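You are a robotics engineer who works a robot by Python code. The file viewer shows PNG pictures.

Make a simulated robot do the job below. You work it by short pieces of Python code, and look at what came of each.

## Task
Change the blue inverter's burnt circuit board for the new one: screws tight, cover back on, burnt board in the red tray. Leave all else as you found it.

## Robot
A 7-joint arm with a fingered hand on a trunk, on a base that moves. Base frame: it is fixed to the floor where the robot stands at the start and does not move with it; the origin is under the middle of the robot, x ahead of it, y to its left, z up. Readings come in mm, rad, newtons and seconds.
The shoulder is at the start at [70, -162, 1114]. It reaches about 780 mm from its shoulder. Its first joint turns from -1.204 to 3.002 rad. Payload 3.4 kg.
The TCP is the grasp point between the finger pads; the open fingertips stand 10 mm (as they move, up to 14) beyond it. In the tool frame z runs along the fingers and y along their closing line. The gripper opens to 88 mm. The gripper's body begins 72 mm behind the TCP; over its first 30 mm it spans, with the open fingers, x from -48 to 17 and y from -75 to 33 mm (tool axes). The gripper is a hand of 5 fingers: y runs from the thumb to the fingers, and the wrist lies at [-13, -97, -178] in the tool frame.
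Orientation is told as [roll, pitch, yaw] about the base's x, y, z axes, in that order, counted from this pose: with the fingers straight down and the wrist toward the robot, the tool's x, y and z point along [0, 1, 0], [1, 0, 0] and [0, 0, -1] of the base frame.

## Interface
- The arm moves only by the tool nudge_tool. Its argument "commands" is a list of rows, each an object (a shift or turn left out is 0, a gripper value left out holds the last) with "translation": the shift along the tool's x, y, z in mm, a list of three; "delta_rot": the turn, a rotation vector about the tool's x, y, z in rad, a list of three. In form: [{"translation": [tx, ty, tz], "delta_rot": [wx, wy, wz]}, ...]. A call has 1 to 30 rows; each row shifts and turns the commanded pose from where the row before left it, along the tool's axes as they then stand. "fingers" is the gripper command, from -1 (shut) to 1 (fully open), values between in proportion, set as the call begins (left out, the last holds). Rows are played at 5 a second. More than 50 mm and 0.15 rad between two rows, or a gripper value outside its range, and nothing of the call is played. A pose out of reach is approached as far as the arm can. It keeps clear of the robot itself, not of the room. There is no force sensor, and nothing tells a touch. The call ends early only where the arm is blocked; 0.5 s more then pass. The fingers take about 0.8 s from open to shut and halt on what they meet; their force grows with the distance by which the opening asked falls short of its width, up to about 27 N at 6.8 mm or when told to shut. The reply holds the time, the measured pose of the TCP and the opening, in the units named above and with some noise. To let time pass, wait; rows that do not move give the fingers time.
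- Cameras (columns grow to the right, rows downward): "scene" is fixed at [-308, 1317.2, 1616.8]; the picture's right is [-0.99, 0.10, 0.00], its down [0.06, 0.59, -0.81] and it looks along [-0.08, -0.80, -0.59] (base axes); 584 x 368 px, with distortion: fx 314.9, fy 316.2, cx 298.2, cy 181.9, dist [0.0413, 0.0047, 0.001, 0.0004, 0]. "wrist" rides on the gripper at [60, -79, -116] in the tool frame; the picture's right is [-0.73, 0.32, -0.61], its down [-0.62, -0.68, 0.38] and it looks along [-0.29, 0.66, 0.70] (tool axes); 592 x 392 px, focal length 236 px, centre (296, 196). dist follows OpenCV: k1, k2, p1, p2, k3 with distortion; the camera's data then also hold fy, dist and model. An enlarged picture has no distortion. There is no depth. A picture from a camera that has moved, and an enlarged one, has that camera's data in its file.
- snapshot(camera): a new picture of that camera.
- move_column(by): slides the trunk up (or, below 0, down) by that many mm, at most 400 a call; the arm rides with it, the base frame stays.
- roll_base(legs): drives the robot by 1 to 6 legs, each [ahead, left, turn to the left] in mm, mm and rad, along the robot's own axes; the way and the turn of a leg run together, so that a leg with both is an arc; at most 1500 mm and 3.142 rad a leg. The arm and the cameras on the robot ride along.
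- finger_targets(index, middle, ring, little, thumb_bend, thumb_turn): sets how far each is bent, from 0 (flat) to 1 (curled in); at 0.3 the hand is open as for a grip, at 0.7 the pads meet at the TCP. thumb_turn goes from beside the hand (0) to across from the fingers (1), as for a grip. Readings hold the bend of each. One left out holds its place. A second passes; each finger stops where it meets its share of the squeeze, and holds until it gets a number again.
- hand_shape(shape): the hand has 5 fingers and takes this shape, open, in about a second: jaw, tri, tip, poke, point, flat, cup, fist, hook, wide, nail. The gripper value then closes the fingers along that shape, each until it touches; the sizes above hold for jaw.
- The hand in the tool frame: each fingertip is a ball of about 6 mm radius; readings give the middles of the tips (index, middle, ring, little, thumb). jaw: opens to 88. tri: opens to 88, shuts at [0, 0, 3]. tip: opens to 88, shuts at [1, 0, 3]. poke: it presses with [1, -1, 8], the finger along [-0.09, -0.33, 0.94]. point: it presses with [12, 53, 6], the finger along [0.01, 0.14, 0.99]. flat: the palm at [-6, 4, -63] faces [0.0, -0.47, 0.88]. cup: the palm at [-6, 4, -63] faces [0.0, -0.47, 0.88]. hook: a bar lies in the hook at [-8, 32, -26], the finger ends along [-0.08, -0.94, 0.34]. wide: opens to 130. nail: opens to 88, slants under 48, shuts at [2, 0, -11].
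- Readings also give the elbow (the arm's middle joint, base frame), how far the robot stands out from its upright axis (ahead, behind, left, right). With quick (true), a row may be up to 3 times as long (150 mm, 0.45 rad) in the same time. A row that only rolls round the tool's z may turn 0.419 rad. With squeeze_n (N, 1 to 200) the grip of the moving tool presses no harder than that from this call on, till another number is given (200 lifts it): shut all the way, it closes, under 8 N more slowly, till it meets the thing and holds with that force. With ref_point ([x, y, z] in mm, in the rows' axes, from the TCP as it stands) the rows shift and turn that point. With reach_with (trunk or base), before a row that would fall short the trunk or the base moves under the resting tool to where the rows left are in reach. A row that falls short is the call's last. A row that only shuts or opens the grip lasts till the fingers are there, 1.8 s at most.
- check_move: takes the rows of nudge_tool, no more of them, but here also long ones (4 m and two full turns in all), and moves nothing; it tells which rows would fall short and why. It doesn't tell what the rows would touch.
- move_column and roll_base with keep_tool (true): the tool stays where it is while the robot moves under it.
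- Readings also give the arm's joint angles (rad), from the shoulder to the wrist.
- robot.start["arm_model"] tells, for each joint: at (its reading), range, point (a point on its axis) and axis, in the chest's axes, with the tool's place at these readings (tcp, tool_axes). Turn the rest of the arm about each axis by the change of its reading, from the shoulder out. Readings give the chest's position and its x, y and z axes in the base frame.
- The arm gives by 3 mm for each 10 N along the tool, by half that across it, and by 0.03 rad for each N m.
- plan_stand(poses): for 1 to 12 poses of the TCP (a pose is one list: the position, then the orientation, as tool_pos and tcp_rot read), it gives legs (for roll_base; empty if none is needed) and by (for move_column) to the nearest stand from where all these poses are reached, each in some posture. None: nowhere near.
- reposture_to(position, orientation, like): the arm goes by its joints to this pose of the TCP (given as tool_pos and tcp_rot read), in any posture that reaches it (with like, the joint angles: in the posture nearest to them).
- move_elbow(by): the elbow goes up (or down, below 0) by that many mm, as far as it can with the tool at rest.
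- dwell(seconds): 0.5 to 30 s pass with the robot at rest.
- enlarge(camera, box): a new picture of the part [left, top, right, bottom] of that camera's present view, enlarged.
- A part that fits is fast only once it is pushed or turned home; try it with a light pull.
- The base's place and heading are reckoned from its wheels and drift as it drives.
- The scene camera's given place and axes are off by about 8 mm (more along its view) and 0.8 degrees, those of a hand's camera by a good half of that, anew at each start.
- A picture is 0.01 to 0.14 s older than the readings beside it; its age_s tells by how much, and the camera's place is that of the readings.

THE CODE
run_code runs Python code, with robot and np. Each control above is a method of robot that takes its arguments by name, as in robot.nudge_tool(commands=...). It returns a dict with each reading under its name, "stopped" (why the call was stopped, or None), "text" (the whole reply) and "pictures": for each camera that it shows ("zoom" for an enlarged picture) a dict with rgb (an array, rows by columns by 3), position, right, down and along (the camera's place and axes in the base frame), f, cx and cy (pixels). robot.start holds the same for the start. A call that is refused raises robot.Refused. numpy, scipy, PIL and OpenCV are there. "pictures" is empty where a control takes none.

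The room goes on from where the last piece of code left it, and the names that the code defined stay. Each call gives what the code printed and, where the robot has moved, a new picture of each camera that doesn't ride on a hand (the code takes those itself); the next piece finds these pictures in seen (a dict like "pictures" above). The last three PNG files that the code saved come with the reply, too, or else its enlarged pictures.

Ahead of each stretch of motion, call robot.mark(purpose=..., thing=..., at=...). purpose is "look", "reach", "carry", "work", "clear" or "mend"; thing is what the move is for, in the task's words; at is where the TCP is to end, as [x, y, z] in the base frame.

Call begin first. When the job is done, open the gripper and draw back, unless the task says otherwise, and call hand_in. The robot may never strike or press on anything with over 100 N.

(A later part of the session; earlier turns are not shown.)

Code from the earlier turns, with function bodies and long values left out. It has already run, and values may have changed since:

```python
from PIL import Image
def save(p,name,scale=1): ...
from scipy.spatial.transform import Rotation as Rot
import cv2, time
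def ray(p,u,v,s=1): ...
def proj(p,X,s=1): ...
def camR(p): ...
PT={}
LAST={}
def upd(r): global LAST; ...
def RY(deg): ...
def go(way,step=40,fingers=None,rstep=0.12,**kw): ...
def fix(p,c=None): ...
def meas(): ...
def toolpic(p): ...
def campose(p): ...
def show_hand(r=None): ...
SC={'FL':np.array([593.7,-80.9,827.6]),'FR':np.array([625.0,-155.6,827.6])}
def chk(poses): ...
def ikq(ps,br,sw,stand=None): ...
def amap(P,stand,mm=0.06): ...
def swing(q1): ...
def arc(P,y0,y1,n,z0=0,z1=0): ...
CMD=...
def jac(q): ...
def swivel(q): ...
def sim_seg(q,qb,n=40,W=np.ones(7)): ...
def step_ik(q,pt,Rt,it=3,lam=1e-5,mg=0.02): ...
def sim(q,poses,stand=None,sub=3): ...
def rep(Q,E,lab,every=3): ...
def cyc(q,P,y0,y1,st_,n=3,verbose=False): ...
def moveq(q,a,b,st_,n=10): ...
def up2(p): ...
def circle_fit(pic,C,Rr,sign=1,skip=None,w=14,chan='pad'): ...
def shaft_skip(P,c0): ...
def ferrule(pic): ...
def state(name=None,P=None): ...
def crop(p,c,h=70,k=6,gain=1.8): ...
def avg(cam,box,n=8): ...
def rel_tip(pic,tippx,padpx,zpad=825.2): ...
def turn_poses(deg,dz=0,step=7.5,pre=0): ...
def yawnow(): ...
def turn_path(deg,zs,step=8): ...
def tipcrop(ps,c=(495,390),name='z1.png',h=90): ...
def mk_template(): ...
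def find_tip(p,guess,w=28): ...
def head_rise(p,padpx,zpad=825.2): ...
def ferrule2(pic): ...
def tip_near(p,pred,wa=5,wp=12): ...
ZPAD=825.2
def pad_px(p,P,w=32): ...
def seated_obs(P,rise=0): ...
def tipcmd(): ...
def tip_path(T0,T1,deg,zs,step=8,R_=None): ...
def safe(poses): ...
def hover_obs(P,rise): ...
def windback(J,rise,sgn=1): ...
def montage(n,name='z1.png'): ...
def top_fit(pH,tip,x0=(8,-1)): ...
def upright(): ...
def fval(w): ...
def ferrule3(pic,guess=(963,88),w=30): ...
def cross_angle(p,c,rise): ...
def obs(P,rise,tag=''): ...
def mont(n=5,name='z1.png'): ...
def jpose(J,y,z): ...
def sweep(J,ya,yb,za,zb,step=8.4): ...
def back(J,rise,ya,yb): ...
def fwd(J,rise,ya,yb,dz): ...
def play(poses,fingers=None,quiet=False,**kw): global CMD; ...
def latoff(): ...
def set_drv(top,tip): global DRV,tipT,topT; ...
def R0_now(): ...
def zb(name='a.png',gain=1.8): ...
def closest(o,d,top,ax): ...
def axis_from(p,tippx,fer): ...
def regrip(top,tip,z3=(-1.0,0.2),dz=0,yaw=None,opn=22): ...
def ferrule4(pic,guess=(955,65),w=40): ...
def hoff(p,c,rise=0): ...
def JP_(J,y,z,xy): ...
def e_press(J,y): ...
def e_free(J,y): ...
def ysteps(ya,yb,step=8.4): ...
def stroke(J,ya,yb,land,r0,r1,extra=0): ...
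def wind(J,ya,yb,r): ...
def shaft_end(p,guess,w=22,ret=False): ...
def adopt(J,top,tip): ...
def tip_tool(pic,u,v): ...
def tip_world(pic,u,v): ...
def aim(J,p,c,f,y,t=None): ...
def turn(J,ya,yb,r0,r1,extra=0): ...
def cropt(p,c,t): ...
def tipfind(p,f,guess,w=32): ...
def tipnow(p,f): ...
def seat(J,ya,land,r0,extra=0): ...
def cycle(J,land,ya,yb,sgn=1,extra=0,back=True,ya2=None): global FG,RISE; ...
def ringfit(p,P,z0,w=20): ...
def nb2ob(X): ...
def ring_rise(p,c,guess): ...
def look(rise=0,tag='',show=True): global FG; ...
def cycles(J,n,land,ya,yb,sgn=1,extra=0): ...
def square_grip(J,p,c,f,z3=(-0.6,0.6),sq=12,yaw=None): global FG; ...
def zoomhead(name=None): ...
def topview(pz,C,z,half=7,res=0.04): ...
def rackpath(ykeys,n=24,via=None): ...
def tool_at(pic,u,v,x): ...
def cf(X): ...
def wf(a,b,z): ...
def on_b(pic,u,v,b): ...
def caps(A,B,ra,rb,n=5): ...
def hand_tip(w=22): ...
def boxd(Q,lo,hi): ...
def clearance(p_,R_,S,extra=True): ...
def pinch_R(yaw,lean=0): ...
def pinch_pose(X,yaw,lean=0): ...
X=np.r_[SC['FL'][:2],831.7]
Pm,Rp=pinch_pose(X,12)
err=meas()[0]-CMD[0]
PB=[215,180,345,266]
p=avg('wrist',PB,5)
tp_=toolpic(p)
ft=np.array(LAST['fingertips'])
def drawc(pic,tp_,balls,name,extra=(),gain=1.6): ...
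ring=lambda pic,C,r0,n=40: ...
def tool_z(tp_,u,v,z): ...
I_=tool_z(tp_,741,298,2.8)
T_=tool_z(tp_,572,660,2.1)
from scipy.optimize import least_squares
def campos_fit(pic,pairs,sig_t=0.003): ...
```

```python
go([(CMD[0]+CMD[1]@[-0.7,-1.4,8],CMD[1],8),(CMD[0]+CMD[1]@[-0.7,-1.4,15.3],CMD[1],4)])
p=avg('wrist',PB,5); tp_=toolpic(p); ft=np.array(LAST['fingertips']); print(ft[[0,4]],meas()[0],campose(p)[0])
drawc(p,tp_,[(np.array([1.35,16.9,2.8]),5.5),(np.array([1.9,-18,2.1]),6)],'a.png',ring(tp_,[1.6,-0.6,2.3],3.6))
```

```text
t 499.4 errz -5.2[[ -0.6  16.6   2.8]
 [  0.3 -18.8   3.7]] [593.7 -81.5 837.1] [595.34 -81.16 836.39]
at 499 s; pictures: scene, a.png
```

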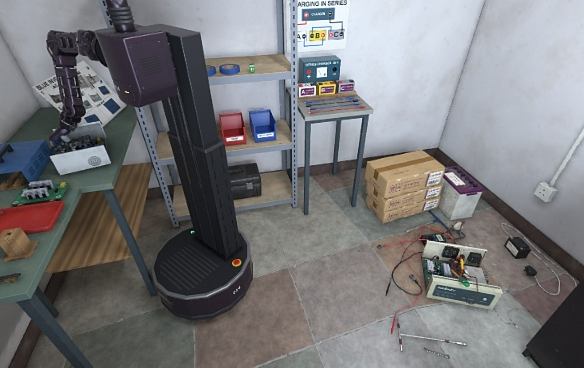

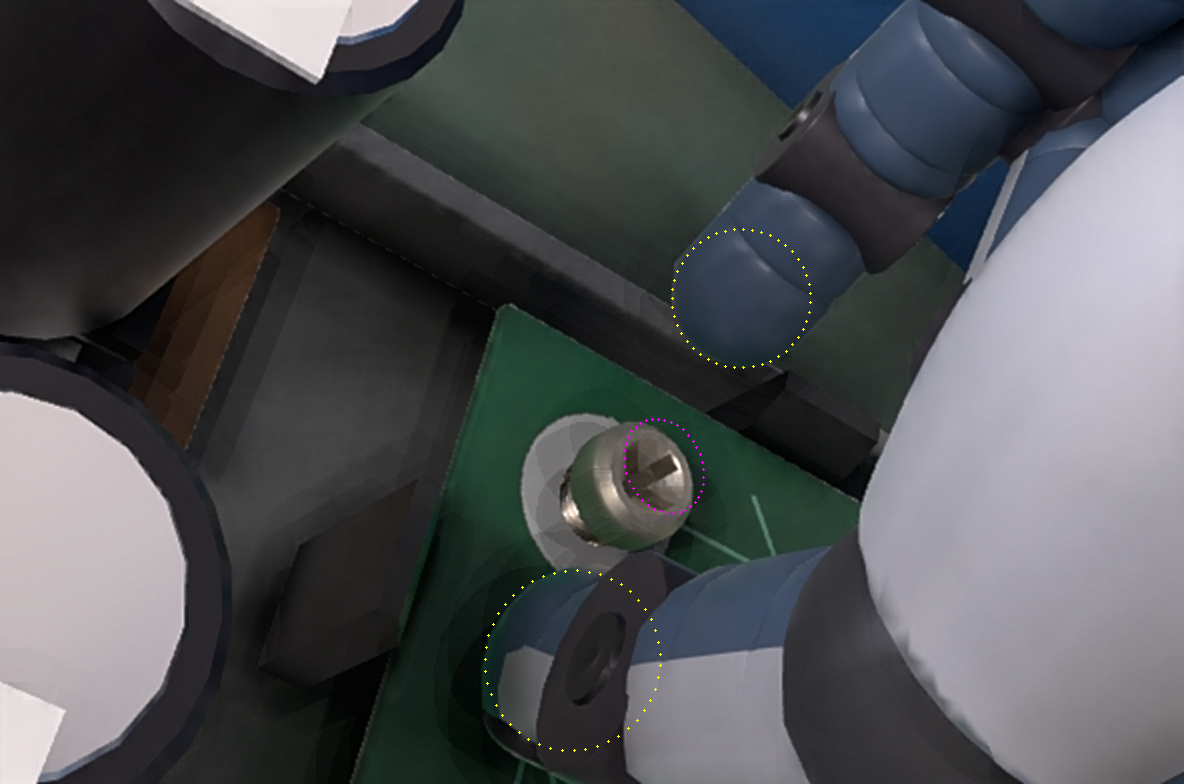

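```python
go([(CMD[0]+[0,0,-3.0],CMD[1])],step=3); print(meas()[0])
p=avg('wrist',PB,3); print(campose(p)[0]); drawc(p,tp_,[(np.array([1.35,16.9,2.8]),5.5),(np.array([1.9,-18,2.1]),6)],'b.png',ring(tp_,[1.6,-0.6,1.5],3.6))
play([(CMD[0].copy(),CMD[1].copy())],fingers=-1,squeeze_n=6); show_hand()
p=avg('wrist',PB,5); drawc(p,tp_,[],'a.png')
```

```text
t 499.9 errz -3.9[593.8 -79.4 835.4]
[594.13 -82.06 836.02]
 t 501.4 errz -4.4 bend [0.69, 0.94, 0.96, 0.98, 0.67, 1.0] tips [[2.0, 5.6, 2.7], [-6.9, -3.4, -41.7], [-21.0, -5.6, -48.1], [-29.3, -7.5, -53.4], [0.0, -9.9, 2.8]] w 4.6
at 501 s; pictures: scene, b.png, a.png
```

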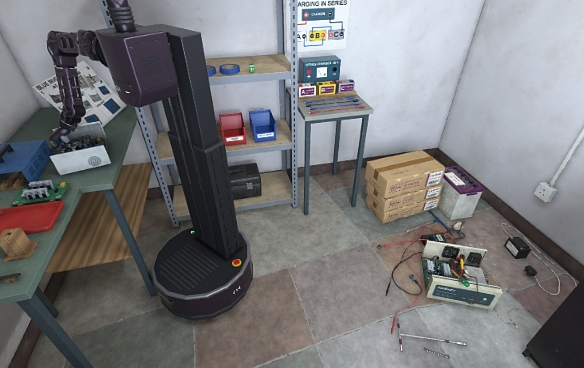

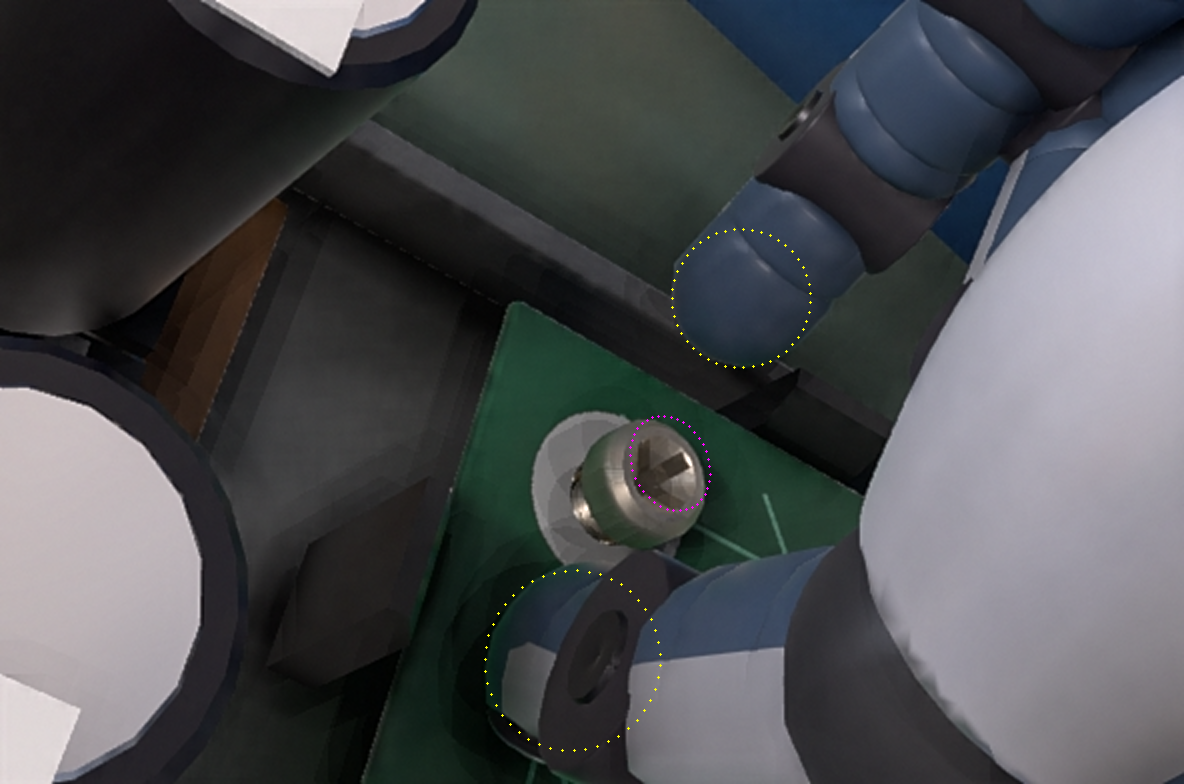

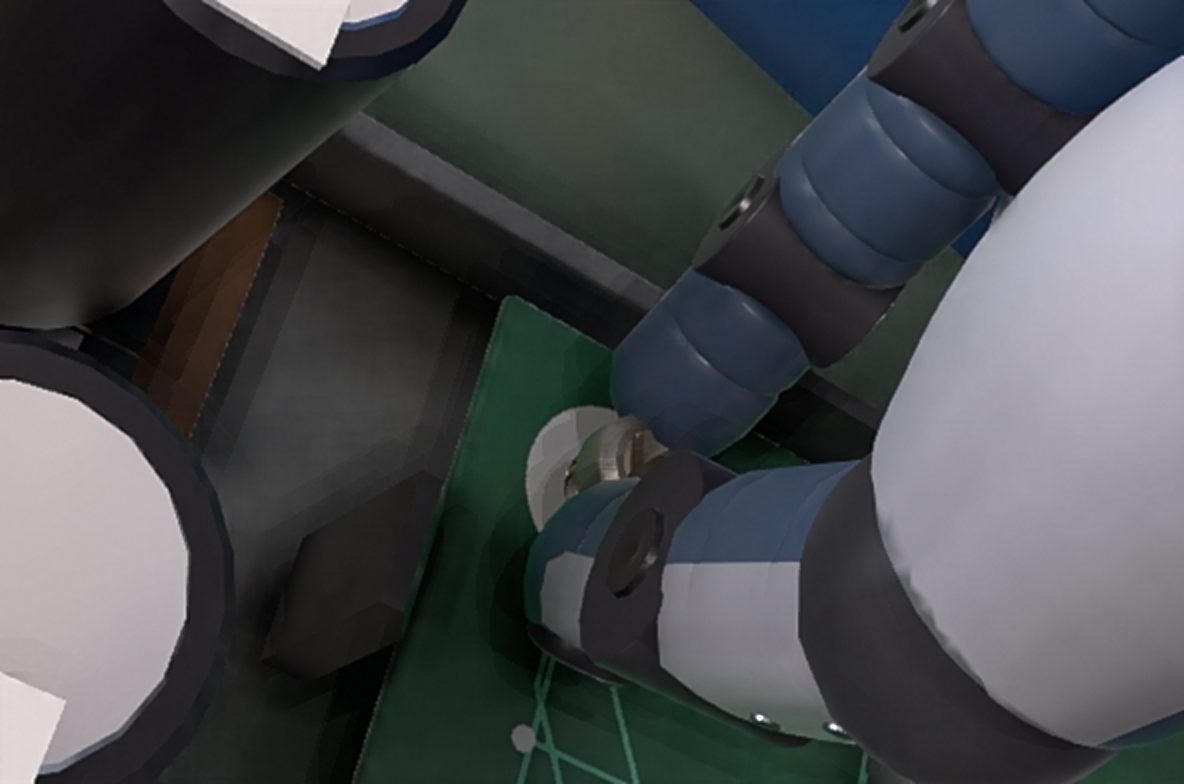

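```python
robot.mark(purpose='carry',thing='far left screw',at=[float(x) for x in np.r_[PT['sh2'][:2],822]])
FL_PICK=(CMD[0].copy(),CMD[1].copy(),meas()[0])
go([(CMD[0]+[0,0,10],CMD[1])],step=3.4); show_hand(); print(meas()[0])
PC=[215,215,305,274]
p=avg('wrist',PC,5); drawc(p,tp_,[],'a.png')
```

```text
t 502.5 errz -5.6 bend [0.71, 0.99, 1.0, 1.0, 0.69, 1.0] tips [[1.8, 3.3, 3.9], [-7.4, -3.2, -46.5], [-20.9, -6.0, -52.6], [-30.1, -5.6, -56.4], [-0.4, -6.2, 2.4]] w 1.2
[596.  -79.9 843.7]
at 503 s; pictures: scene, a.png
```

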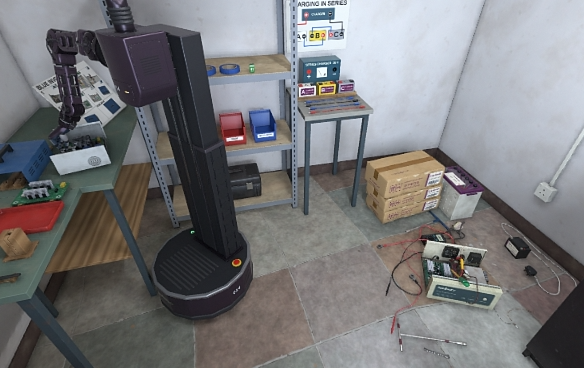

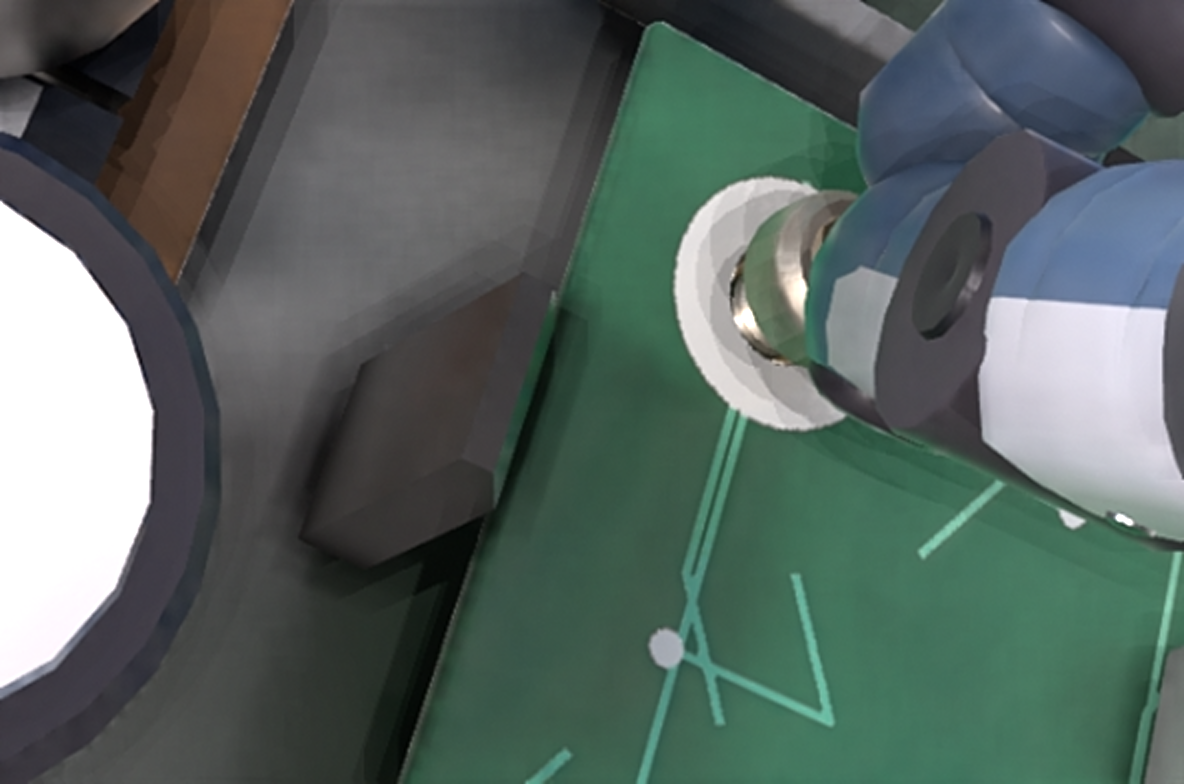

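```python
robot.mark(purpose='mend',thing='far left screw',at=[float(x) for x in np.r_[SC['FL'][:2],822]])
go([(CMD[0]+[0,0,26],CMD[1])],step=26)
r=upd(robot.hand_shape(shape='nail')); show_hand()
go([(CMD[0]+[0,0,-22],CMD[1])],step=6,fingers=fval(20),squeeze_n=5); show_hand(); print(meas()[0])
p=avg('wrist',PB,5); tp_=toolpic(p); ft=np.array(LAST['fingertips']); drawc(p,tp_,[(ft[0]+[1.9,0,0],5.5),(ft[4]+[1.9,0,0],6)],'a.png')
s=avg('scene',[35,110,85,142],8); save(s,'b.png',2)
```

```text
t 503.2 errz -6.3 bend [0.33, 0.94, 0.97, 0.98, 0.33, 0.98] tips [[-0.7, 47.5, 2.5], [-7.2, -3.4, -41.0], [-19.1, -6.2, -48.3], [-30.5, -7.8, -54.3], [0.2, -48.3, 1.8]] w 77.5
 t 505.5 errz -8.5 bend [0.71, 0.93, 0.95, 0.96, 0.5, 1.0] tips [[2.2, 15.9, -10.5], [-8.2, -3.1, -40.3], [-21.9, -5.9, -46.4], [-30.9, -7.0, -52.2], [0.5, -18.0, -10.7]] w 23.3
[593.5 -79.9 844.8]
at 506 s; pictures: scene, a.png, b.png
```

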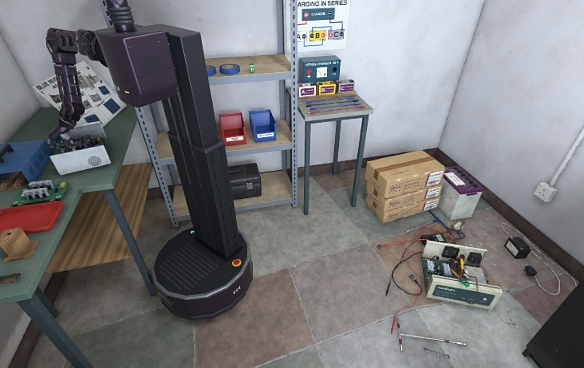

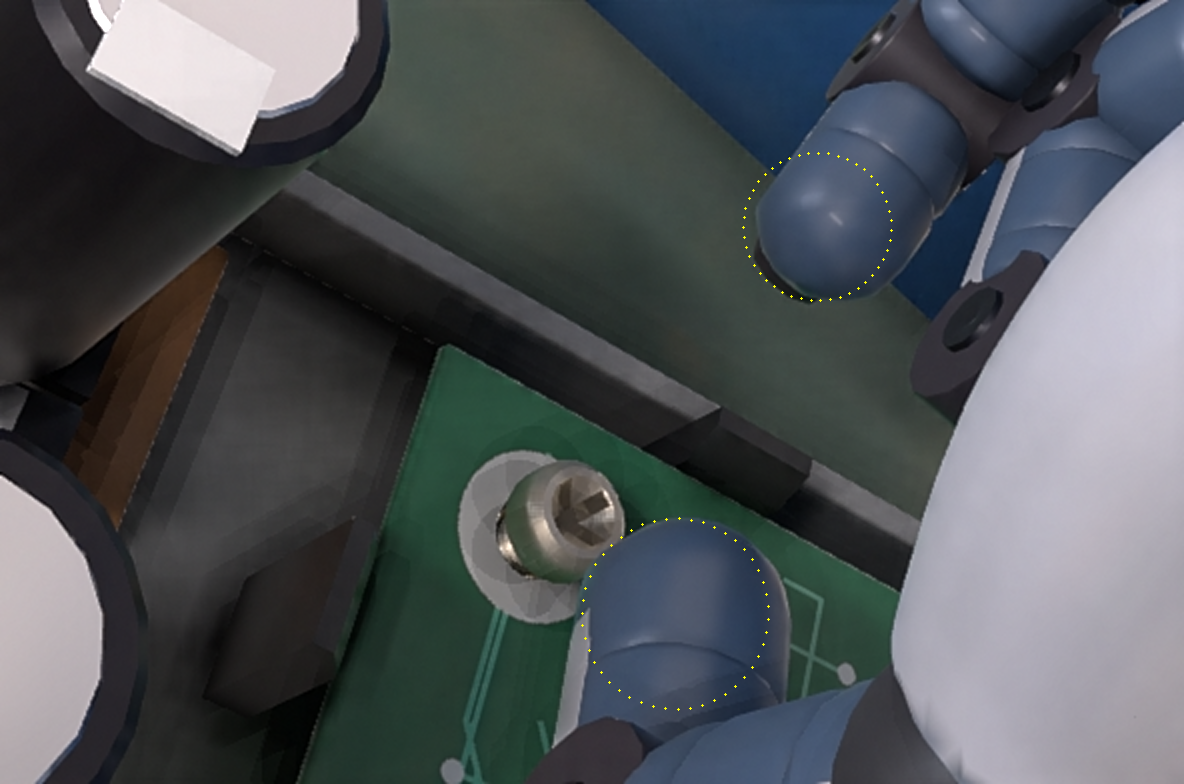

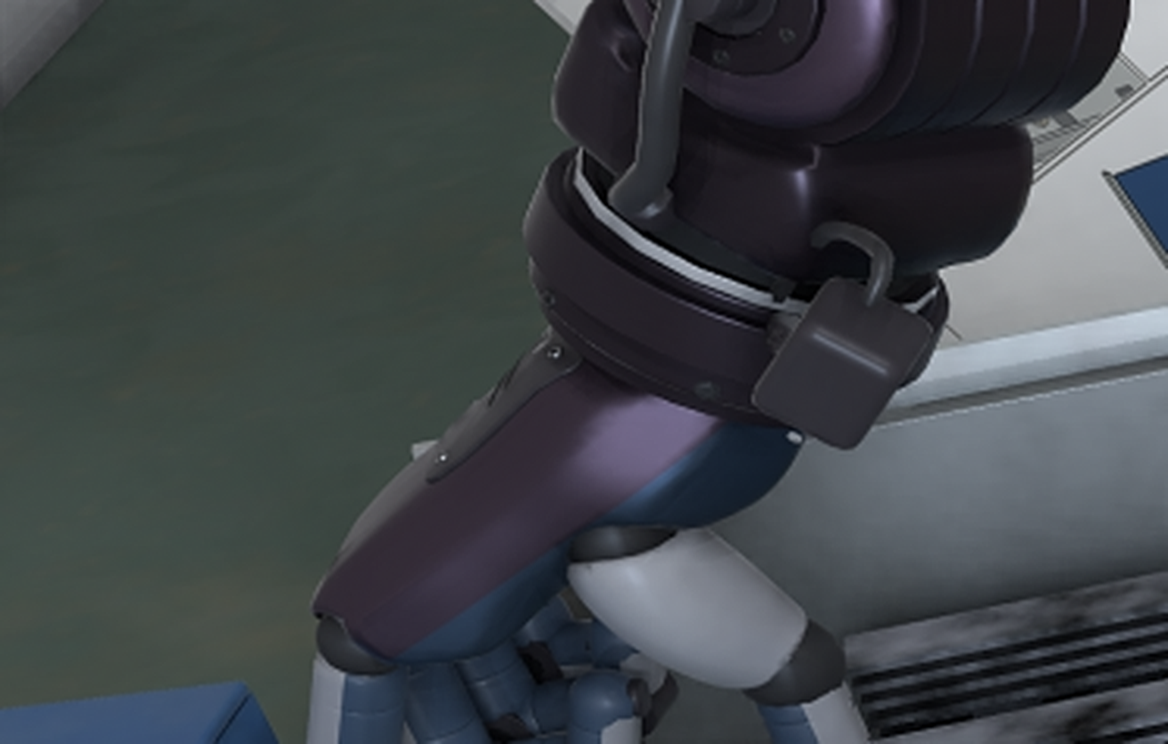

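```python
sN=avg('scene',[40,125,100,163],8); save(sN,'b.png',2)
w=avg('wrist',[150,120,450,319],4); save(w,'a.png',2); wN=w; pm,Rm_=meas()
```

```text
at 506 s; pictures: b.png, a.png
```

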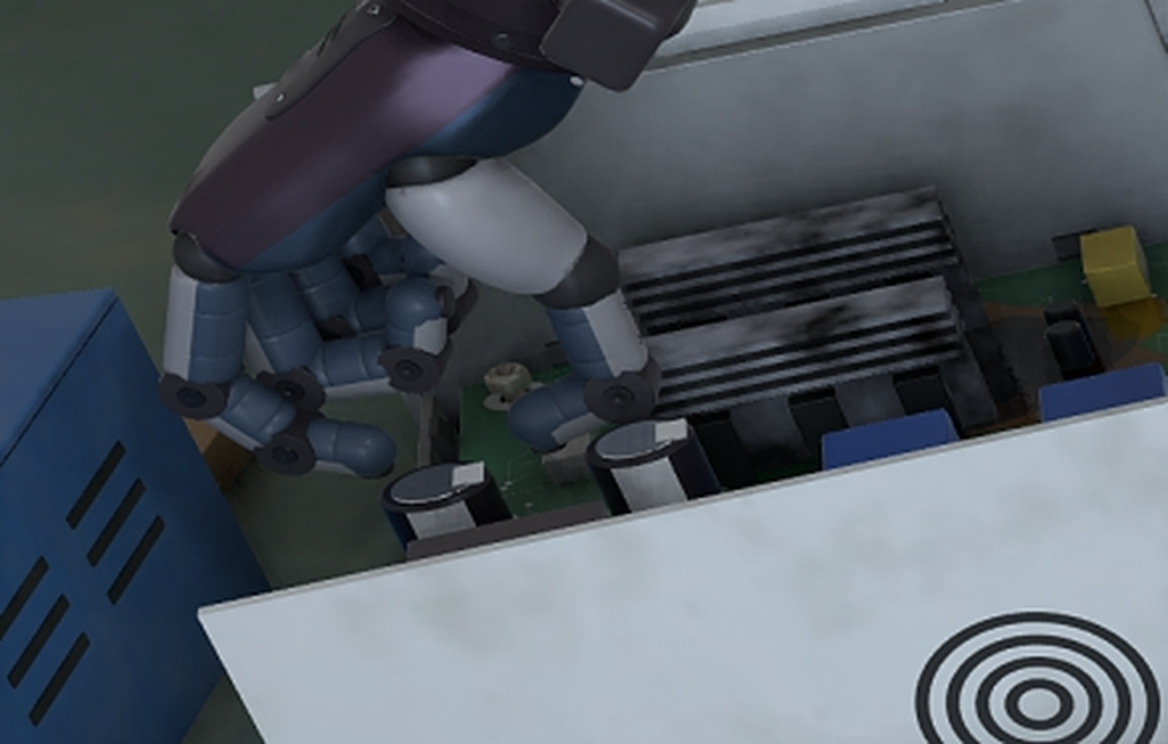

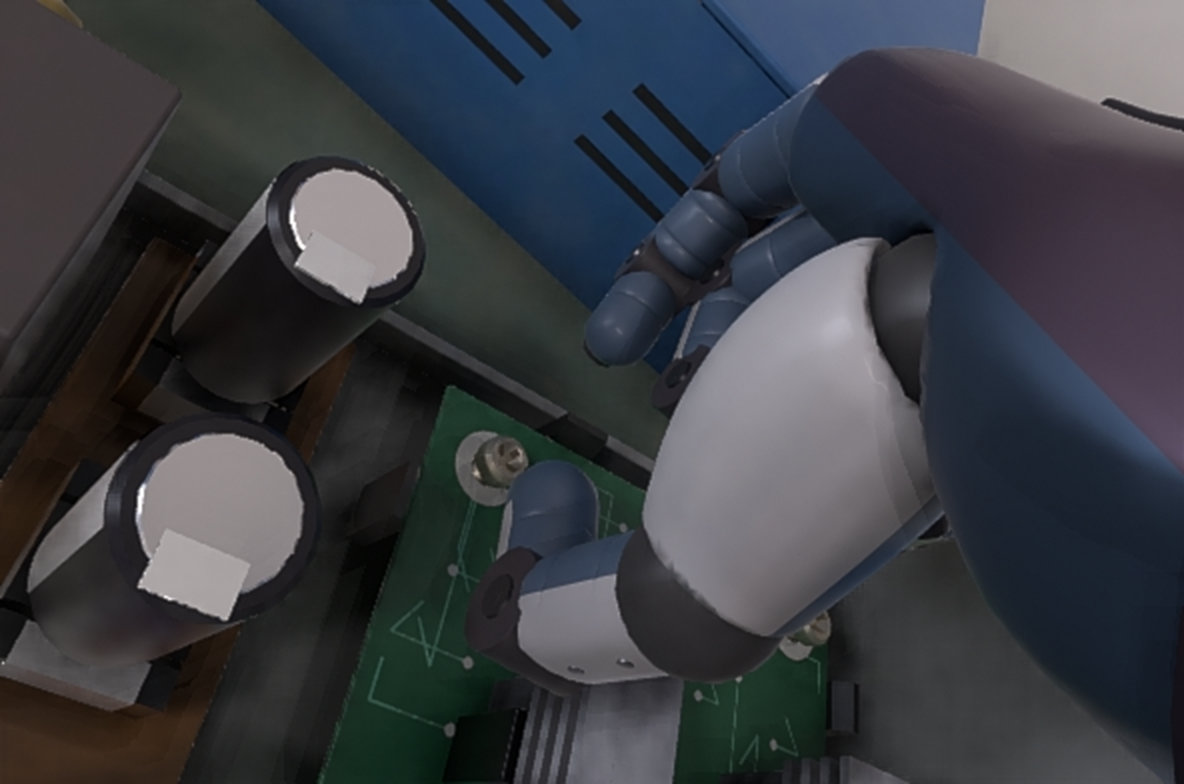

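```python
for n,(u,v,x) in dict(iM=(203,258,8),iP=(192,397,11),iD=(285,455,9),iT=(365,447,2),tM=(578,275,3),tI=(618,398,8),tT=(535,420,0.5),mP=(290,390,-1),mD=(408,370,0)).items(): print(n,tool_at(sN,u,v,x))
def hand_nail(w=20):
    h=w/2+6.5; k=h-17; S=[]
    iP=(4,44+k*0.5,-31); iD=(3,29+k*0.9,-14); tM=(0,-37-k*0.3,-46); tI=(0,-37-k*0.85,-16)
    S+=caps((5,27,-66),iP,9,7.5)+caps(iP,iD,7.5,7)+caps(iD,(2,h,-10.5),7,6)[:-1]
    S+=caps((0,-22,-78),tM,14,10)+caps(tM,tI,9,8)+caps(tI,(0,-h,-10.5),8,6.5)[:-1]
    return np.vstack([np.array(S),hand_tip(w)[26:]])
print(len(hand_tip(22)),hand_tip(22)[24:28])
PIN=np.array([1.2,0,-10.5]); S=hand_nail(20)
for nm,X in [('FL',np.r_[SC['FL'][:2],831.7]),('FR',np.r_[SC['FR'][:2],831.7]),('NL',np.r_[SC['NL'][:2],831.7])]+[(k,np.r_[PT[k][:2],818.5]) for k in ('sh1','sh2','sh3')]:
    print(nm)
    for lean in ((0,10) if nm in('FL',) else (0,) if nm in ('sh2','sh3') else (-10,0,10) if nm in('NL','sh1') else (30,35,40,45)):
        print(' lean',lean,[(y,*[c_ for c_ in clearance(*pinch_pose(X,y,lean),S) if c_[1] not in('board','bench')][0]) for y in (-75,-60,-45,-30,-15,0,12,22,35,50,70,100)])
```

```text
iM [  8.    27.32 -66.16]
iP [ 11.    40.92 -34.51]
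iD [  9.    29.89 -16.32]
iT [  2.    16.86 -12.25]
tM [  3.   -39.36 -48.1 ]
tI [  8.   -37.96 -18.75]
tT [  0.5  -17.39 -12.49]
mP [ -1.    26.85 -27.41]
mD [  0.     2.45 -28.92]
97 [[  0.   -19.6  -12.25   7.12]
 [  0.   -18.9   -7.5    6.75]
 [ -9.    27.   -63.     9.  ]
 [ -8.75  27.25 -53.75   8.75]]
FL
 lean 0 [(-75, -8.7, 'cap1'), (-60, -8.4, 'cap1'), (-45, -4.7, 'hs1'), (-30, -5.8, 'tabL'), (-15, -5.8, 'tabL'), (0, -3.1, 'tabL'), (12, -1.2, 'hs1'), (22, -7.6, 'hs1'), (35, -8.8, 'hs1'), (50, -6.9, 'hs1'), (70, -8.0, 'conn'), (100, -7.9, 'cap1')]
 lean 10 [(-75, -7.9, 'cap1'), (-60, -9.2, 'cap1'), (-45, -8.0, 'cap1'), (-30, -5.9, 'tabF'), (-15, -5.6, 'tabL'), (0, -3.3, 'tabL'), (12, 0.3, 'hs1'), (22, -5.8, 'hs1'), (35, -8.8, 'hs1'), (50, -8.8, 'hs1'), (70, -8.0, 'conn'), (100, -7.9, 'cap1')]
FR
 lean 30 [(-75, -13.0, 'panel'), (-60, -10.3, 'panel'), (-45, -9.0, 'panel'), (-30, -8.8, 'panel'), (-15, -8.5, 'panel'), (0, -8.5, 'panel'), (12, -8.5, 'hs2'), (22, -8.8, 'hs2'), (35, -8.0, 'hs2'), (50, -5.3, 'panel'), (70, -8.8, 'panel'), (100, -13.0, 'panel')]
 lean 35 [(-75, -17.6, 'cover'), (-60, -17.6, 'cover'), (-45, -11.0, 'cover'), (-30, -8.5, 'panel'), (-15, -8.5, 'panel'), (0, -8.0, 'panel'), (12, -8.3, 'hs2'), (22, -9.5, 'hs2'), (35, -9.5, 'hs2'), (50, -4.9, 'panel'), (70, -8.5, 'panel'), (100, -12.9, 'panel')]
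 lean 40 [(-75, -24.0, 'cover'), (-60, -24.0, 'cover'), (-45, -16.4, 'cover'), (-30, -8.5, 'panel'), (-15, -12.3, 'cap1'), (0, -13.6, 'cap2'), (12, -9.6, 'cap2'), (22, -10.0, 'hs2'), (35, -10.0, 'hs2'), (50, -7.0, 'hs2'), (70, -8.5, 'panel'), (100, -16.0, 'panelo')]
 lean 45 [(-75, -24.0, 'cover'), (-60, -24.0, 'cover'), (-45, -19.3, 'cover'), (-30, -8.2, 'panel'), (-15, -15.4, 'cap1'), (0, -18.7, 'cap2'), (12, -14.4, 'cap2'), (22, -18.4, 'relay1'), (35, -10.0, 'hs2'), (50, -9.1, 'hs2'), (70, -8.3, 'panel'), (100, -18.0, 'panelo')]
NL
 lean -10 [(-75, -8.8, 'relay2'), (-60, -8.0, 'relay2'), (-45, -3.4, 'relay2'), (-30, 5.8, 'hs1'), (-15, -3.9, 'hs1'), (0, -7.8, 'hs1'), (12, -7.8, 'hs1'), (22, -7.8, 'hs1'), (35, -6.6, 'hs1'), (50, -8.2, 'hs1'), (70, -8.2, 'hs1'), (100, -8.0, 'hs1')]
 lean 0 [(-75, -8.8, 'relay2'), (-60, -8.6, 'relay2'), (-45, -5.1, 'relay2'), (-30, 2.6, 'hs1'), (-15, -7.7, 'hs1'), (0, -7.9, 'hs1'), (12, -7.9, 'hs1'), (22, -3.8, 'hs1'), (35, -5.6, 'hs1'), (50, -8.2, 'hs1'), (70, -8.0, 'hs1'), (100, -8.0, 'hs1')]
 lean 10 [(-75, -8.2, 'relay2'), (-60, -8.8, 'relay2'), (-45, -7.7, 'relay2'), (-30, -2.2, 'hs1'), (-15, -7.9, 'hs1'), (0, -7.9, 'hs1'), (12, -7.5, 'hs1'), (22, -2.9, 'hs1'), (35, -4.5, 'hs1'), (50, -7.1, 'hs1'), (70, -7.5, 'relay2'), (100, -7.9, 'relay2')]
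sh1
 lean -10 [(-75, -13.0, 'cover'), (-60, -13.0, 'cover'), (-45, -11.7, 'cover'), (-30, -9.4, 'cover'), (-15, -5.8, 'panelo'), (0, -8.5, 'panelo'), (12, -9.1, 'panelo'), (22, -6.7, 'panelo'), (35, -7.5, 'cover'), (50, -8.2, 'cover'), (70, -9.0, 'cover'), (100, -13.0, 'cover')]
 lean 0 [(-75, -13.0, 'cover'), (-60, -13.0, 'cover'), (-45, -13.0, 'cover'), (-30, -11.5, 'cover'), (-15, -5.8, 'cover'), (0, 2.3, 'cover'), (12, -0.1, 'panelo'), (22, -2.4, 'panelo'), (35, -8.2, 'cover'), (50, -10.0, 'cover'), (70, -13.0, 'cover'), (100, -13.0, 'cover')]
 lean 10 [(-75, -13.0, 'cover'), (-60, -20.4, 'handle'), (-45, -13.0, 'cover'), (-30, -13.0, 'cover'), (-15, -13.0, 'cover'), (0, -8.7, 'cover'), (12, -9.3, 'cover'), (22, -12.3, 'cover'), (35, -13.0, 'cover'), (50, -13.0, 'cover'), (70, -13.0, 'cover'), (100, -13.0, 'cover')]
sh2
 lean 0 [(-75, -4.4, 'cover'), (-60, -1.9, 'cover'), (-45, -2.2, 'handle'), (-30, 9.8, 'cover'), (-15, 18.1, 'cover'), (0, 17.8, 'panelo'), (12, 17.8, 'panelo'), (22, 20.8, 'panelo'), (35, 13.1, 'cover'), (50, 2.9, 'sheet'), (70, -7.1, 'sheet'), (100, -7.5, 'cover')]
sh3
 lean 0 [(-75, 11.5, 'panelo'), (-60, 5.7, 'panelo'), (-45, -0.7, 'panelo'), (-30, -2.7, 'panelo'), (-15, -6.1, 'panelo'), (0, -6.1, 'panelo'), (12, -2.2, 'panelo'), (22, 2.8, 'sheet'), (35, -13.9, 'sheet'), (50, -28.5, 'sheet'), (70, -38.5, 'sheet'), (100, -31.5, 'sheet')]
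at 506 s; pictures: none, as the robot has not moved
```

```python
I_=tool_z(tp_,832,226,-10.5); T_=tool_z(tp_,688,615,-10.7); PINC=(I_+T_)/2; print(I_,T_,PINC)
zt=(meas()[0][2]+campose(p)[0][2])/2-832.2; H=tool_z(tp_,582,511,zt); print(H)
d=H-PINC; 
Rn=RY(10.5); Xw=CMD[0]+CMD[1]@H; Pn=Xw-Rn@PINC
go([(Pn+[0,0,4],Rn,7)])
p=avg('wrist',PB,5); ft=np.array(LAST['fingertips']); print(ft[[0,4]],meas()[0],campose(p)[0])
drawc(p,tp_,[(I_,5.5),(T_,6.3)],'a.png',ring(tp_,PINC+[0,0,4],3.6))
```

```text
[  2.96  16.92 -10.5 ] [  1.48 -17.55 -10.7 ] [  2.22  -0.31 -10.6 ]
[ 1.58 -1.35 12.89]
 t 506.5 errz -5.8[[  2.   16.  -11.5]
 [  2.3 -17.1 -11.7]] [593.1 -80.7 828. ] [594.46 -82.05 828.93]
at 507 s; pictures: scene, a.png
```

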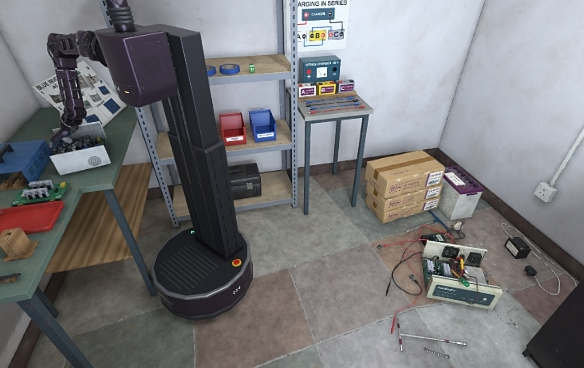

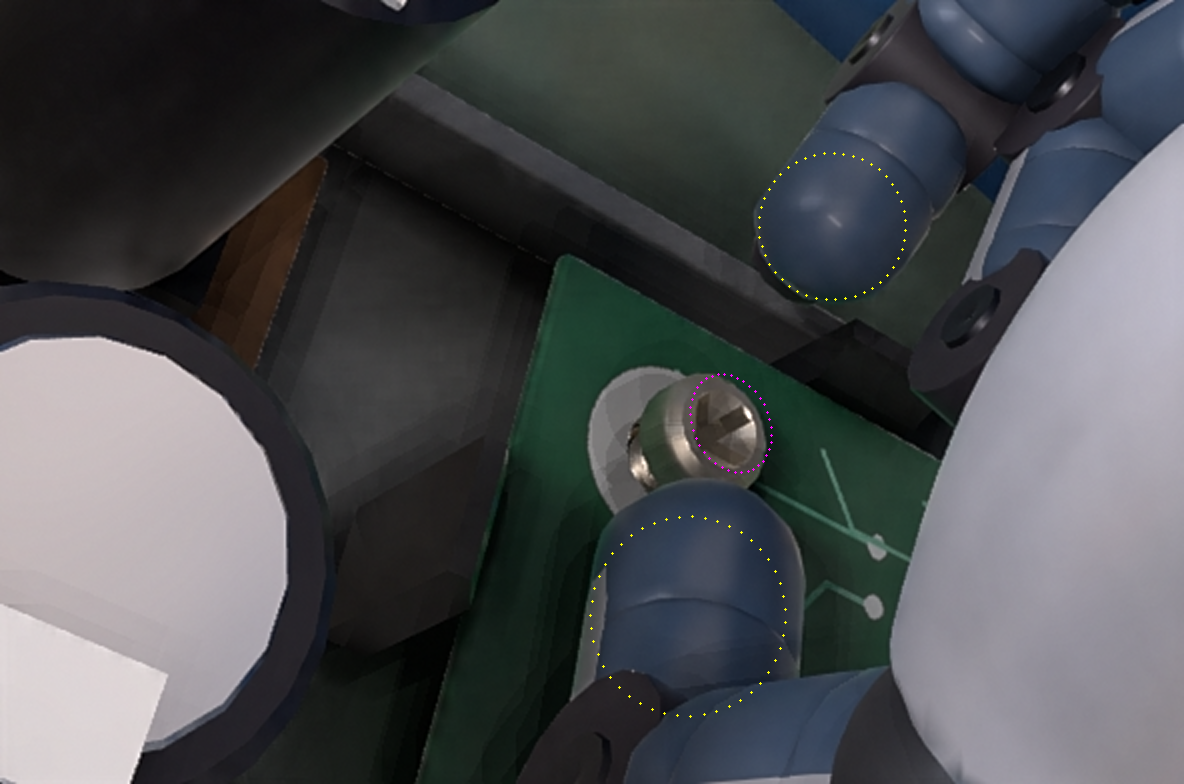

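```python
go([(CMD[0]+[0,0,-8.5],CMD[1])],step=3)
p=avg('wrist',PB,5); ft=np.array(LAST['fingertips']); print(ft[[0,4]],meas()[0],campose(p)[0])
drawc(p,tp_,[(I_,5.5),(T_,6.3)],'a.png',ring(tp_,PINC+[0,0,0],3.6))
sN=avg('scene',[40,125,100,163],8); save(sN,'b.png',2)
```

```text
t 507.4 errz -4.9[[  2.   16.  -11.5]
 [  2.3 -17.1 -11.7]] [593.3 -82.3 820.4] [594.24 -82.03 819.95]
at 507 s; pictures: scene, a.png, b.png
```

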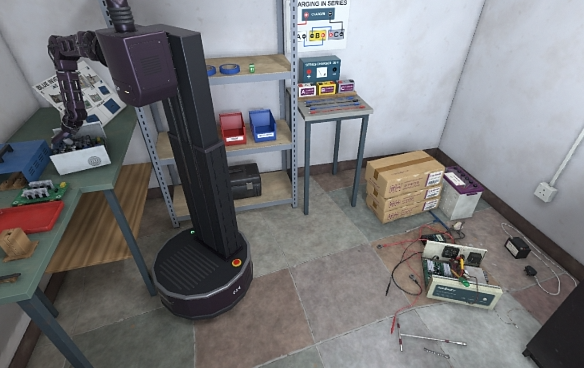

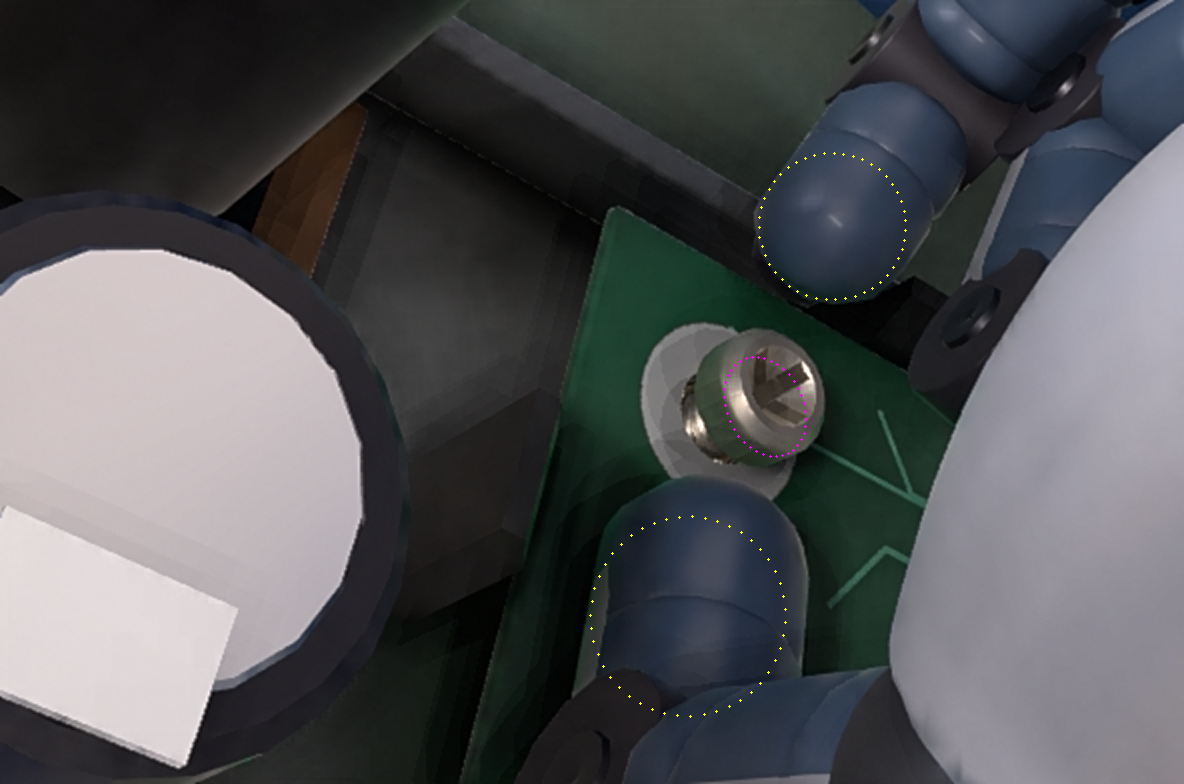

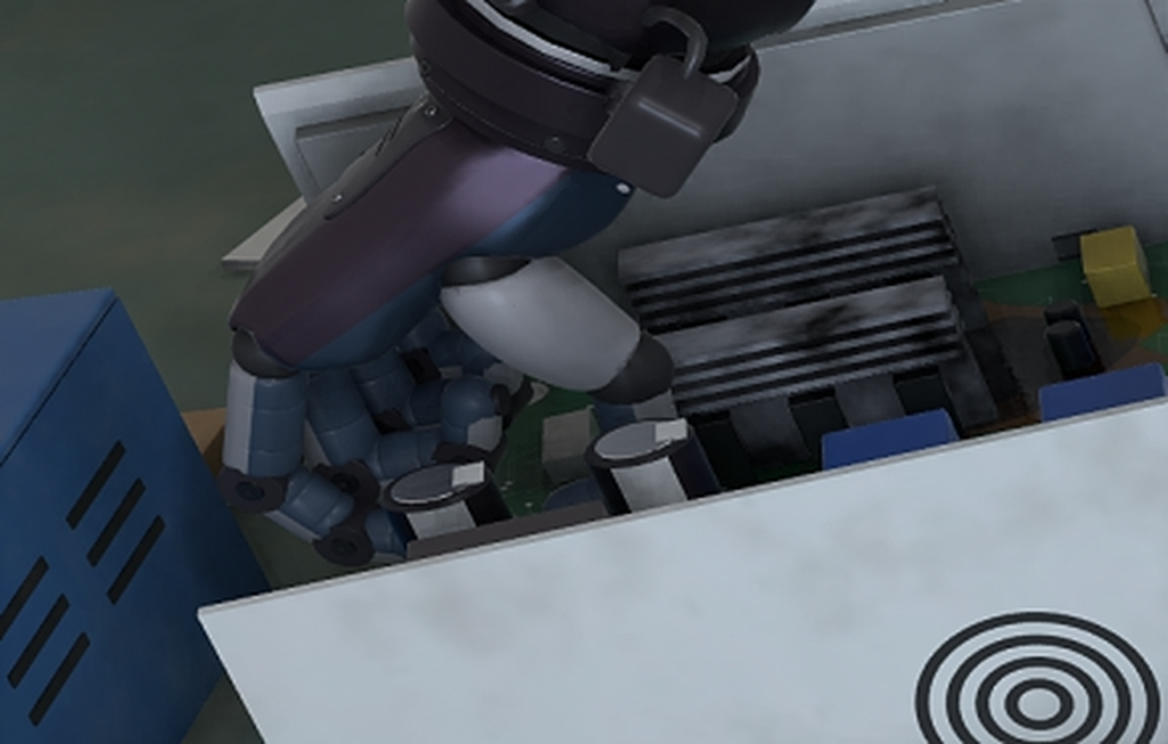

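```python
play([(CMD[0]+[0,0,0.5],CMD[1].copy())],fingers=-1,squeeze_n=5); show_hand()
p=avg('wrist',PB,4); drawc(p,tp_,[],'b.png')
FL_PICK=(CMD[0].copy(),CMD[1].copy(),meas()[0])
if LAST['width']>3:
    robot.mark(purpose='carry',thing='far left screw',at=[float(x) for x in np.r_[PT['sh2'][:2],812]])
    go([(CMD[0]+[0,0,12],CMD[1])],step=6); show_hand(); print(meas()[0])
    p=avg('wrist',PB,5); drawc(p,tp_,[],'a.png')
```

```text
t 508.1 errz -4.3 bend [0.72, 0.93, 0.95, 0.97, 0.5, 1.0] tips [[2.5, 12.6, -8.8], [-7.5, -3.3, -39.6], [-21.2, -4.9, -46.6], [-30.9, -7.0, -52.2], [2.2, -13.8, -11.3]] w 12.0
 t 509.0 errz -6.5 bend [0.76, 0.98, 0.99, 1.0, 0.5, 1.0] tips [[2.9, 4.4, -11.8], [-6.9, -2.4, -46.2], [-20.1, -5.3, -51.2], [-30.1, -5.9, -56.7], [2.4, -9.7, -13.4]] w 4.8
[592.  -82.7 831.3]
at 509 s; pictures: scene, b.png, a.png
```

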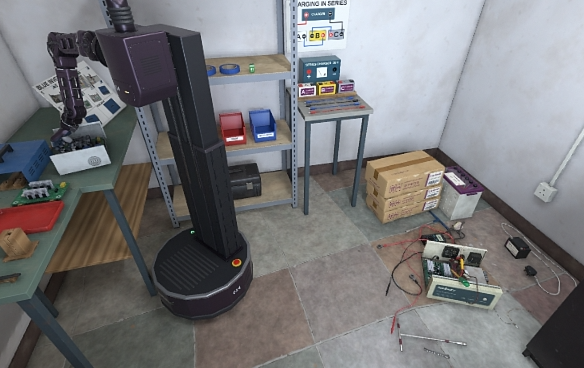

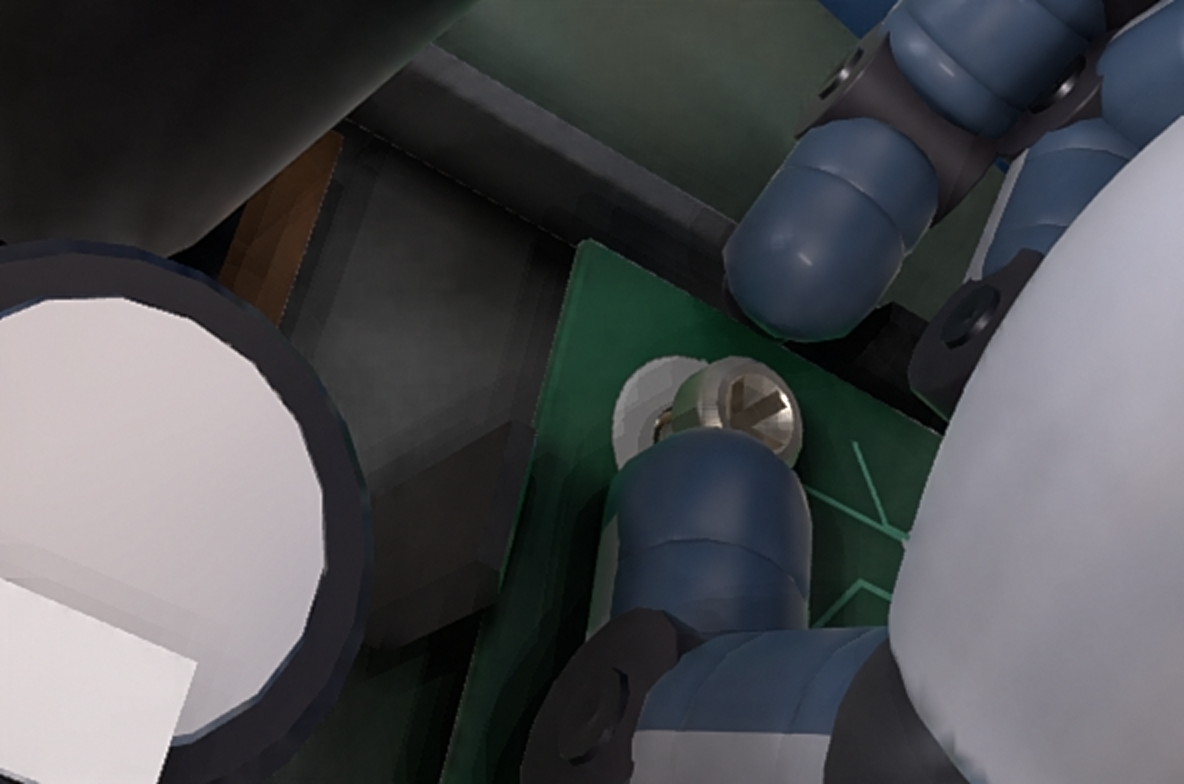

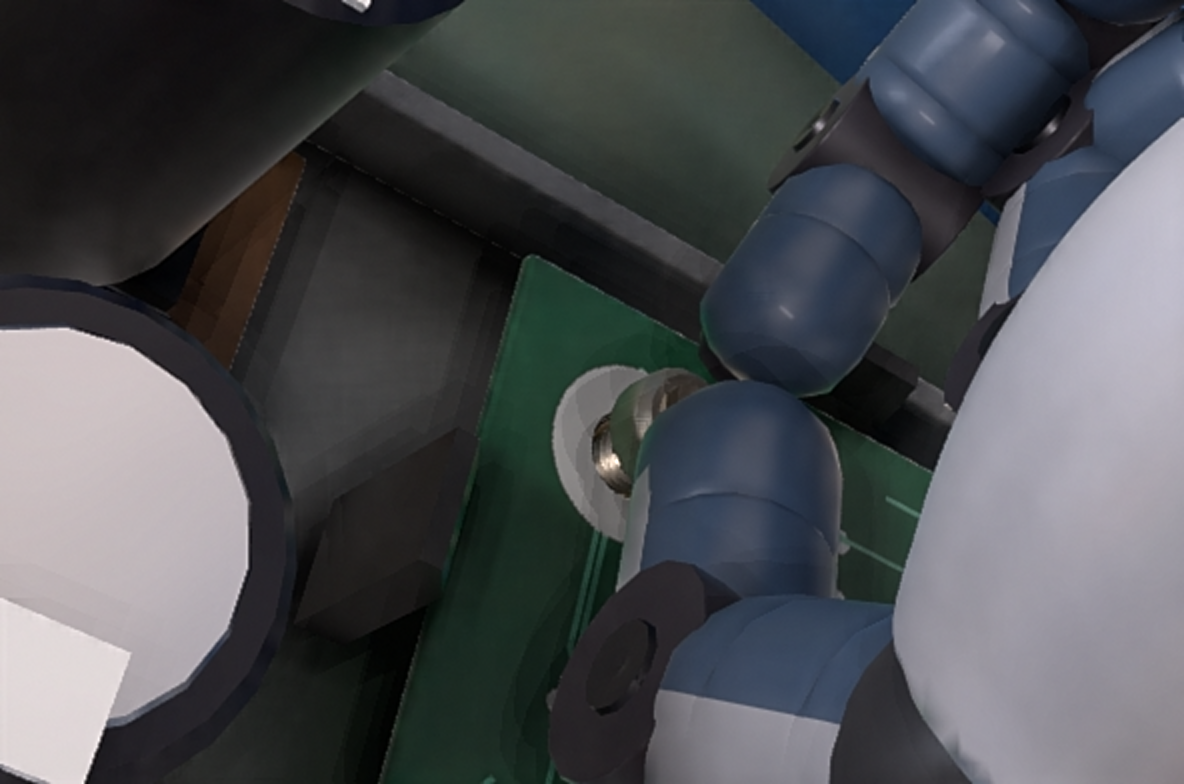

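```python
robot.mark(purpose='mend',thing='far left screw',at=[float(x) for x in FL_PICK[2]])
play([(CMD[0].copy(),CMD[1].copy())],fingers=fval(16.5),squeeze_n=20); show_hand()
p=avg('wrist',PB,5); drawc(p,tp_,[],'a.png'); print(meas()[0],campose(p)[0])
```

```text
t 509.6 errz -6.6 bend [0.72, 0.93, 0.95, 0.96, 0.5, 1.0] tips [[2.5, 13.6, -11.2], [-7.5, -3.9, -39.6], [-19.4, -5.3, -46.2], [-29.9, -6.9, -51.9], [2.7, -14.3, -12.1]] w 15.8
[592.2 -82.8 831.2] [593.62 -82.15 830.32]
at 510 s; pictures: scene, a.png
```

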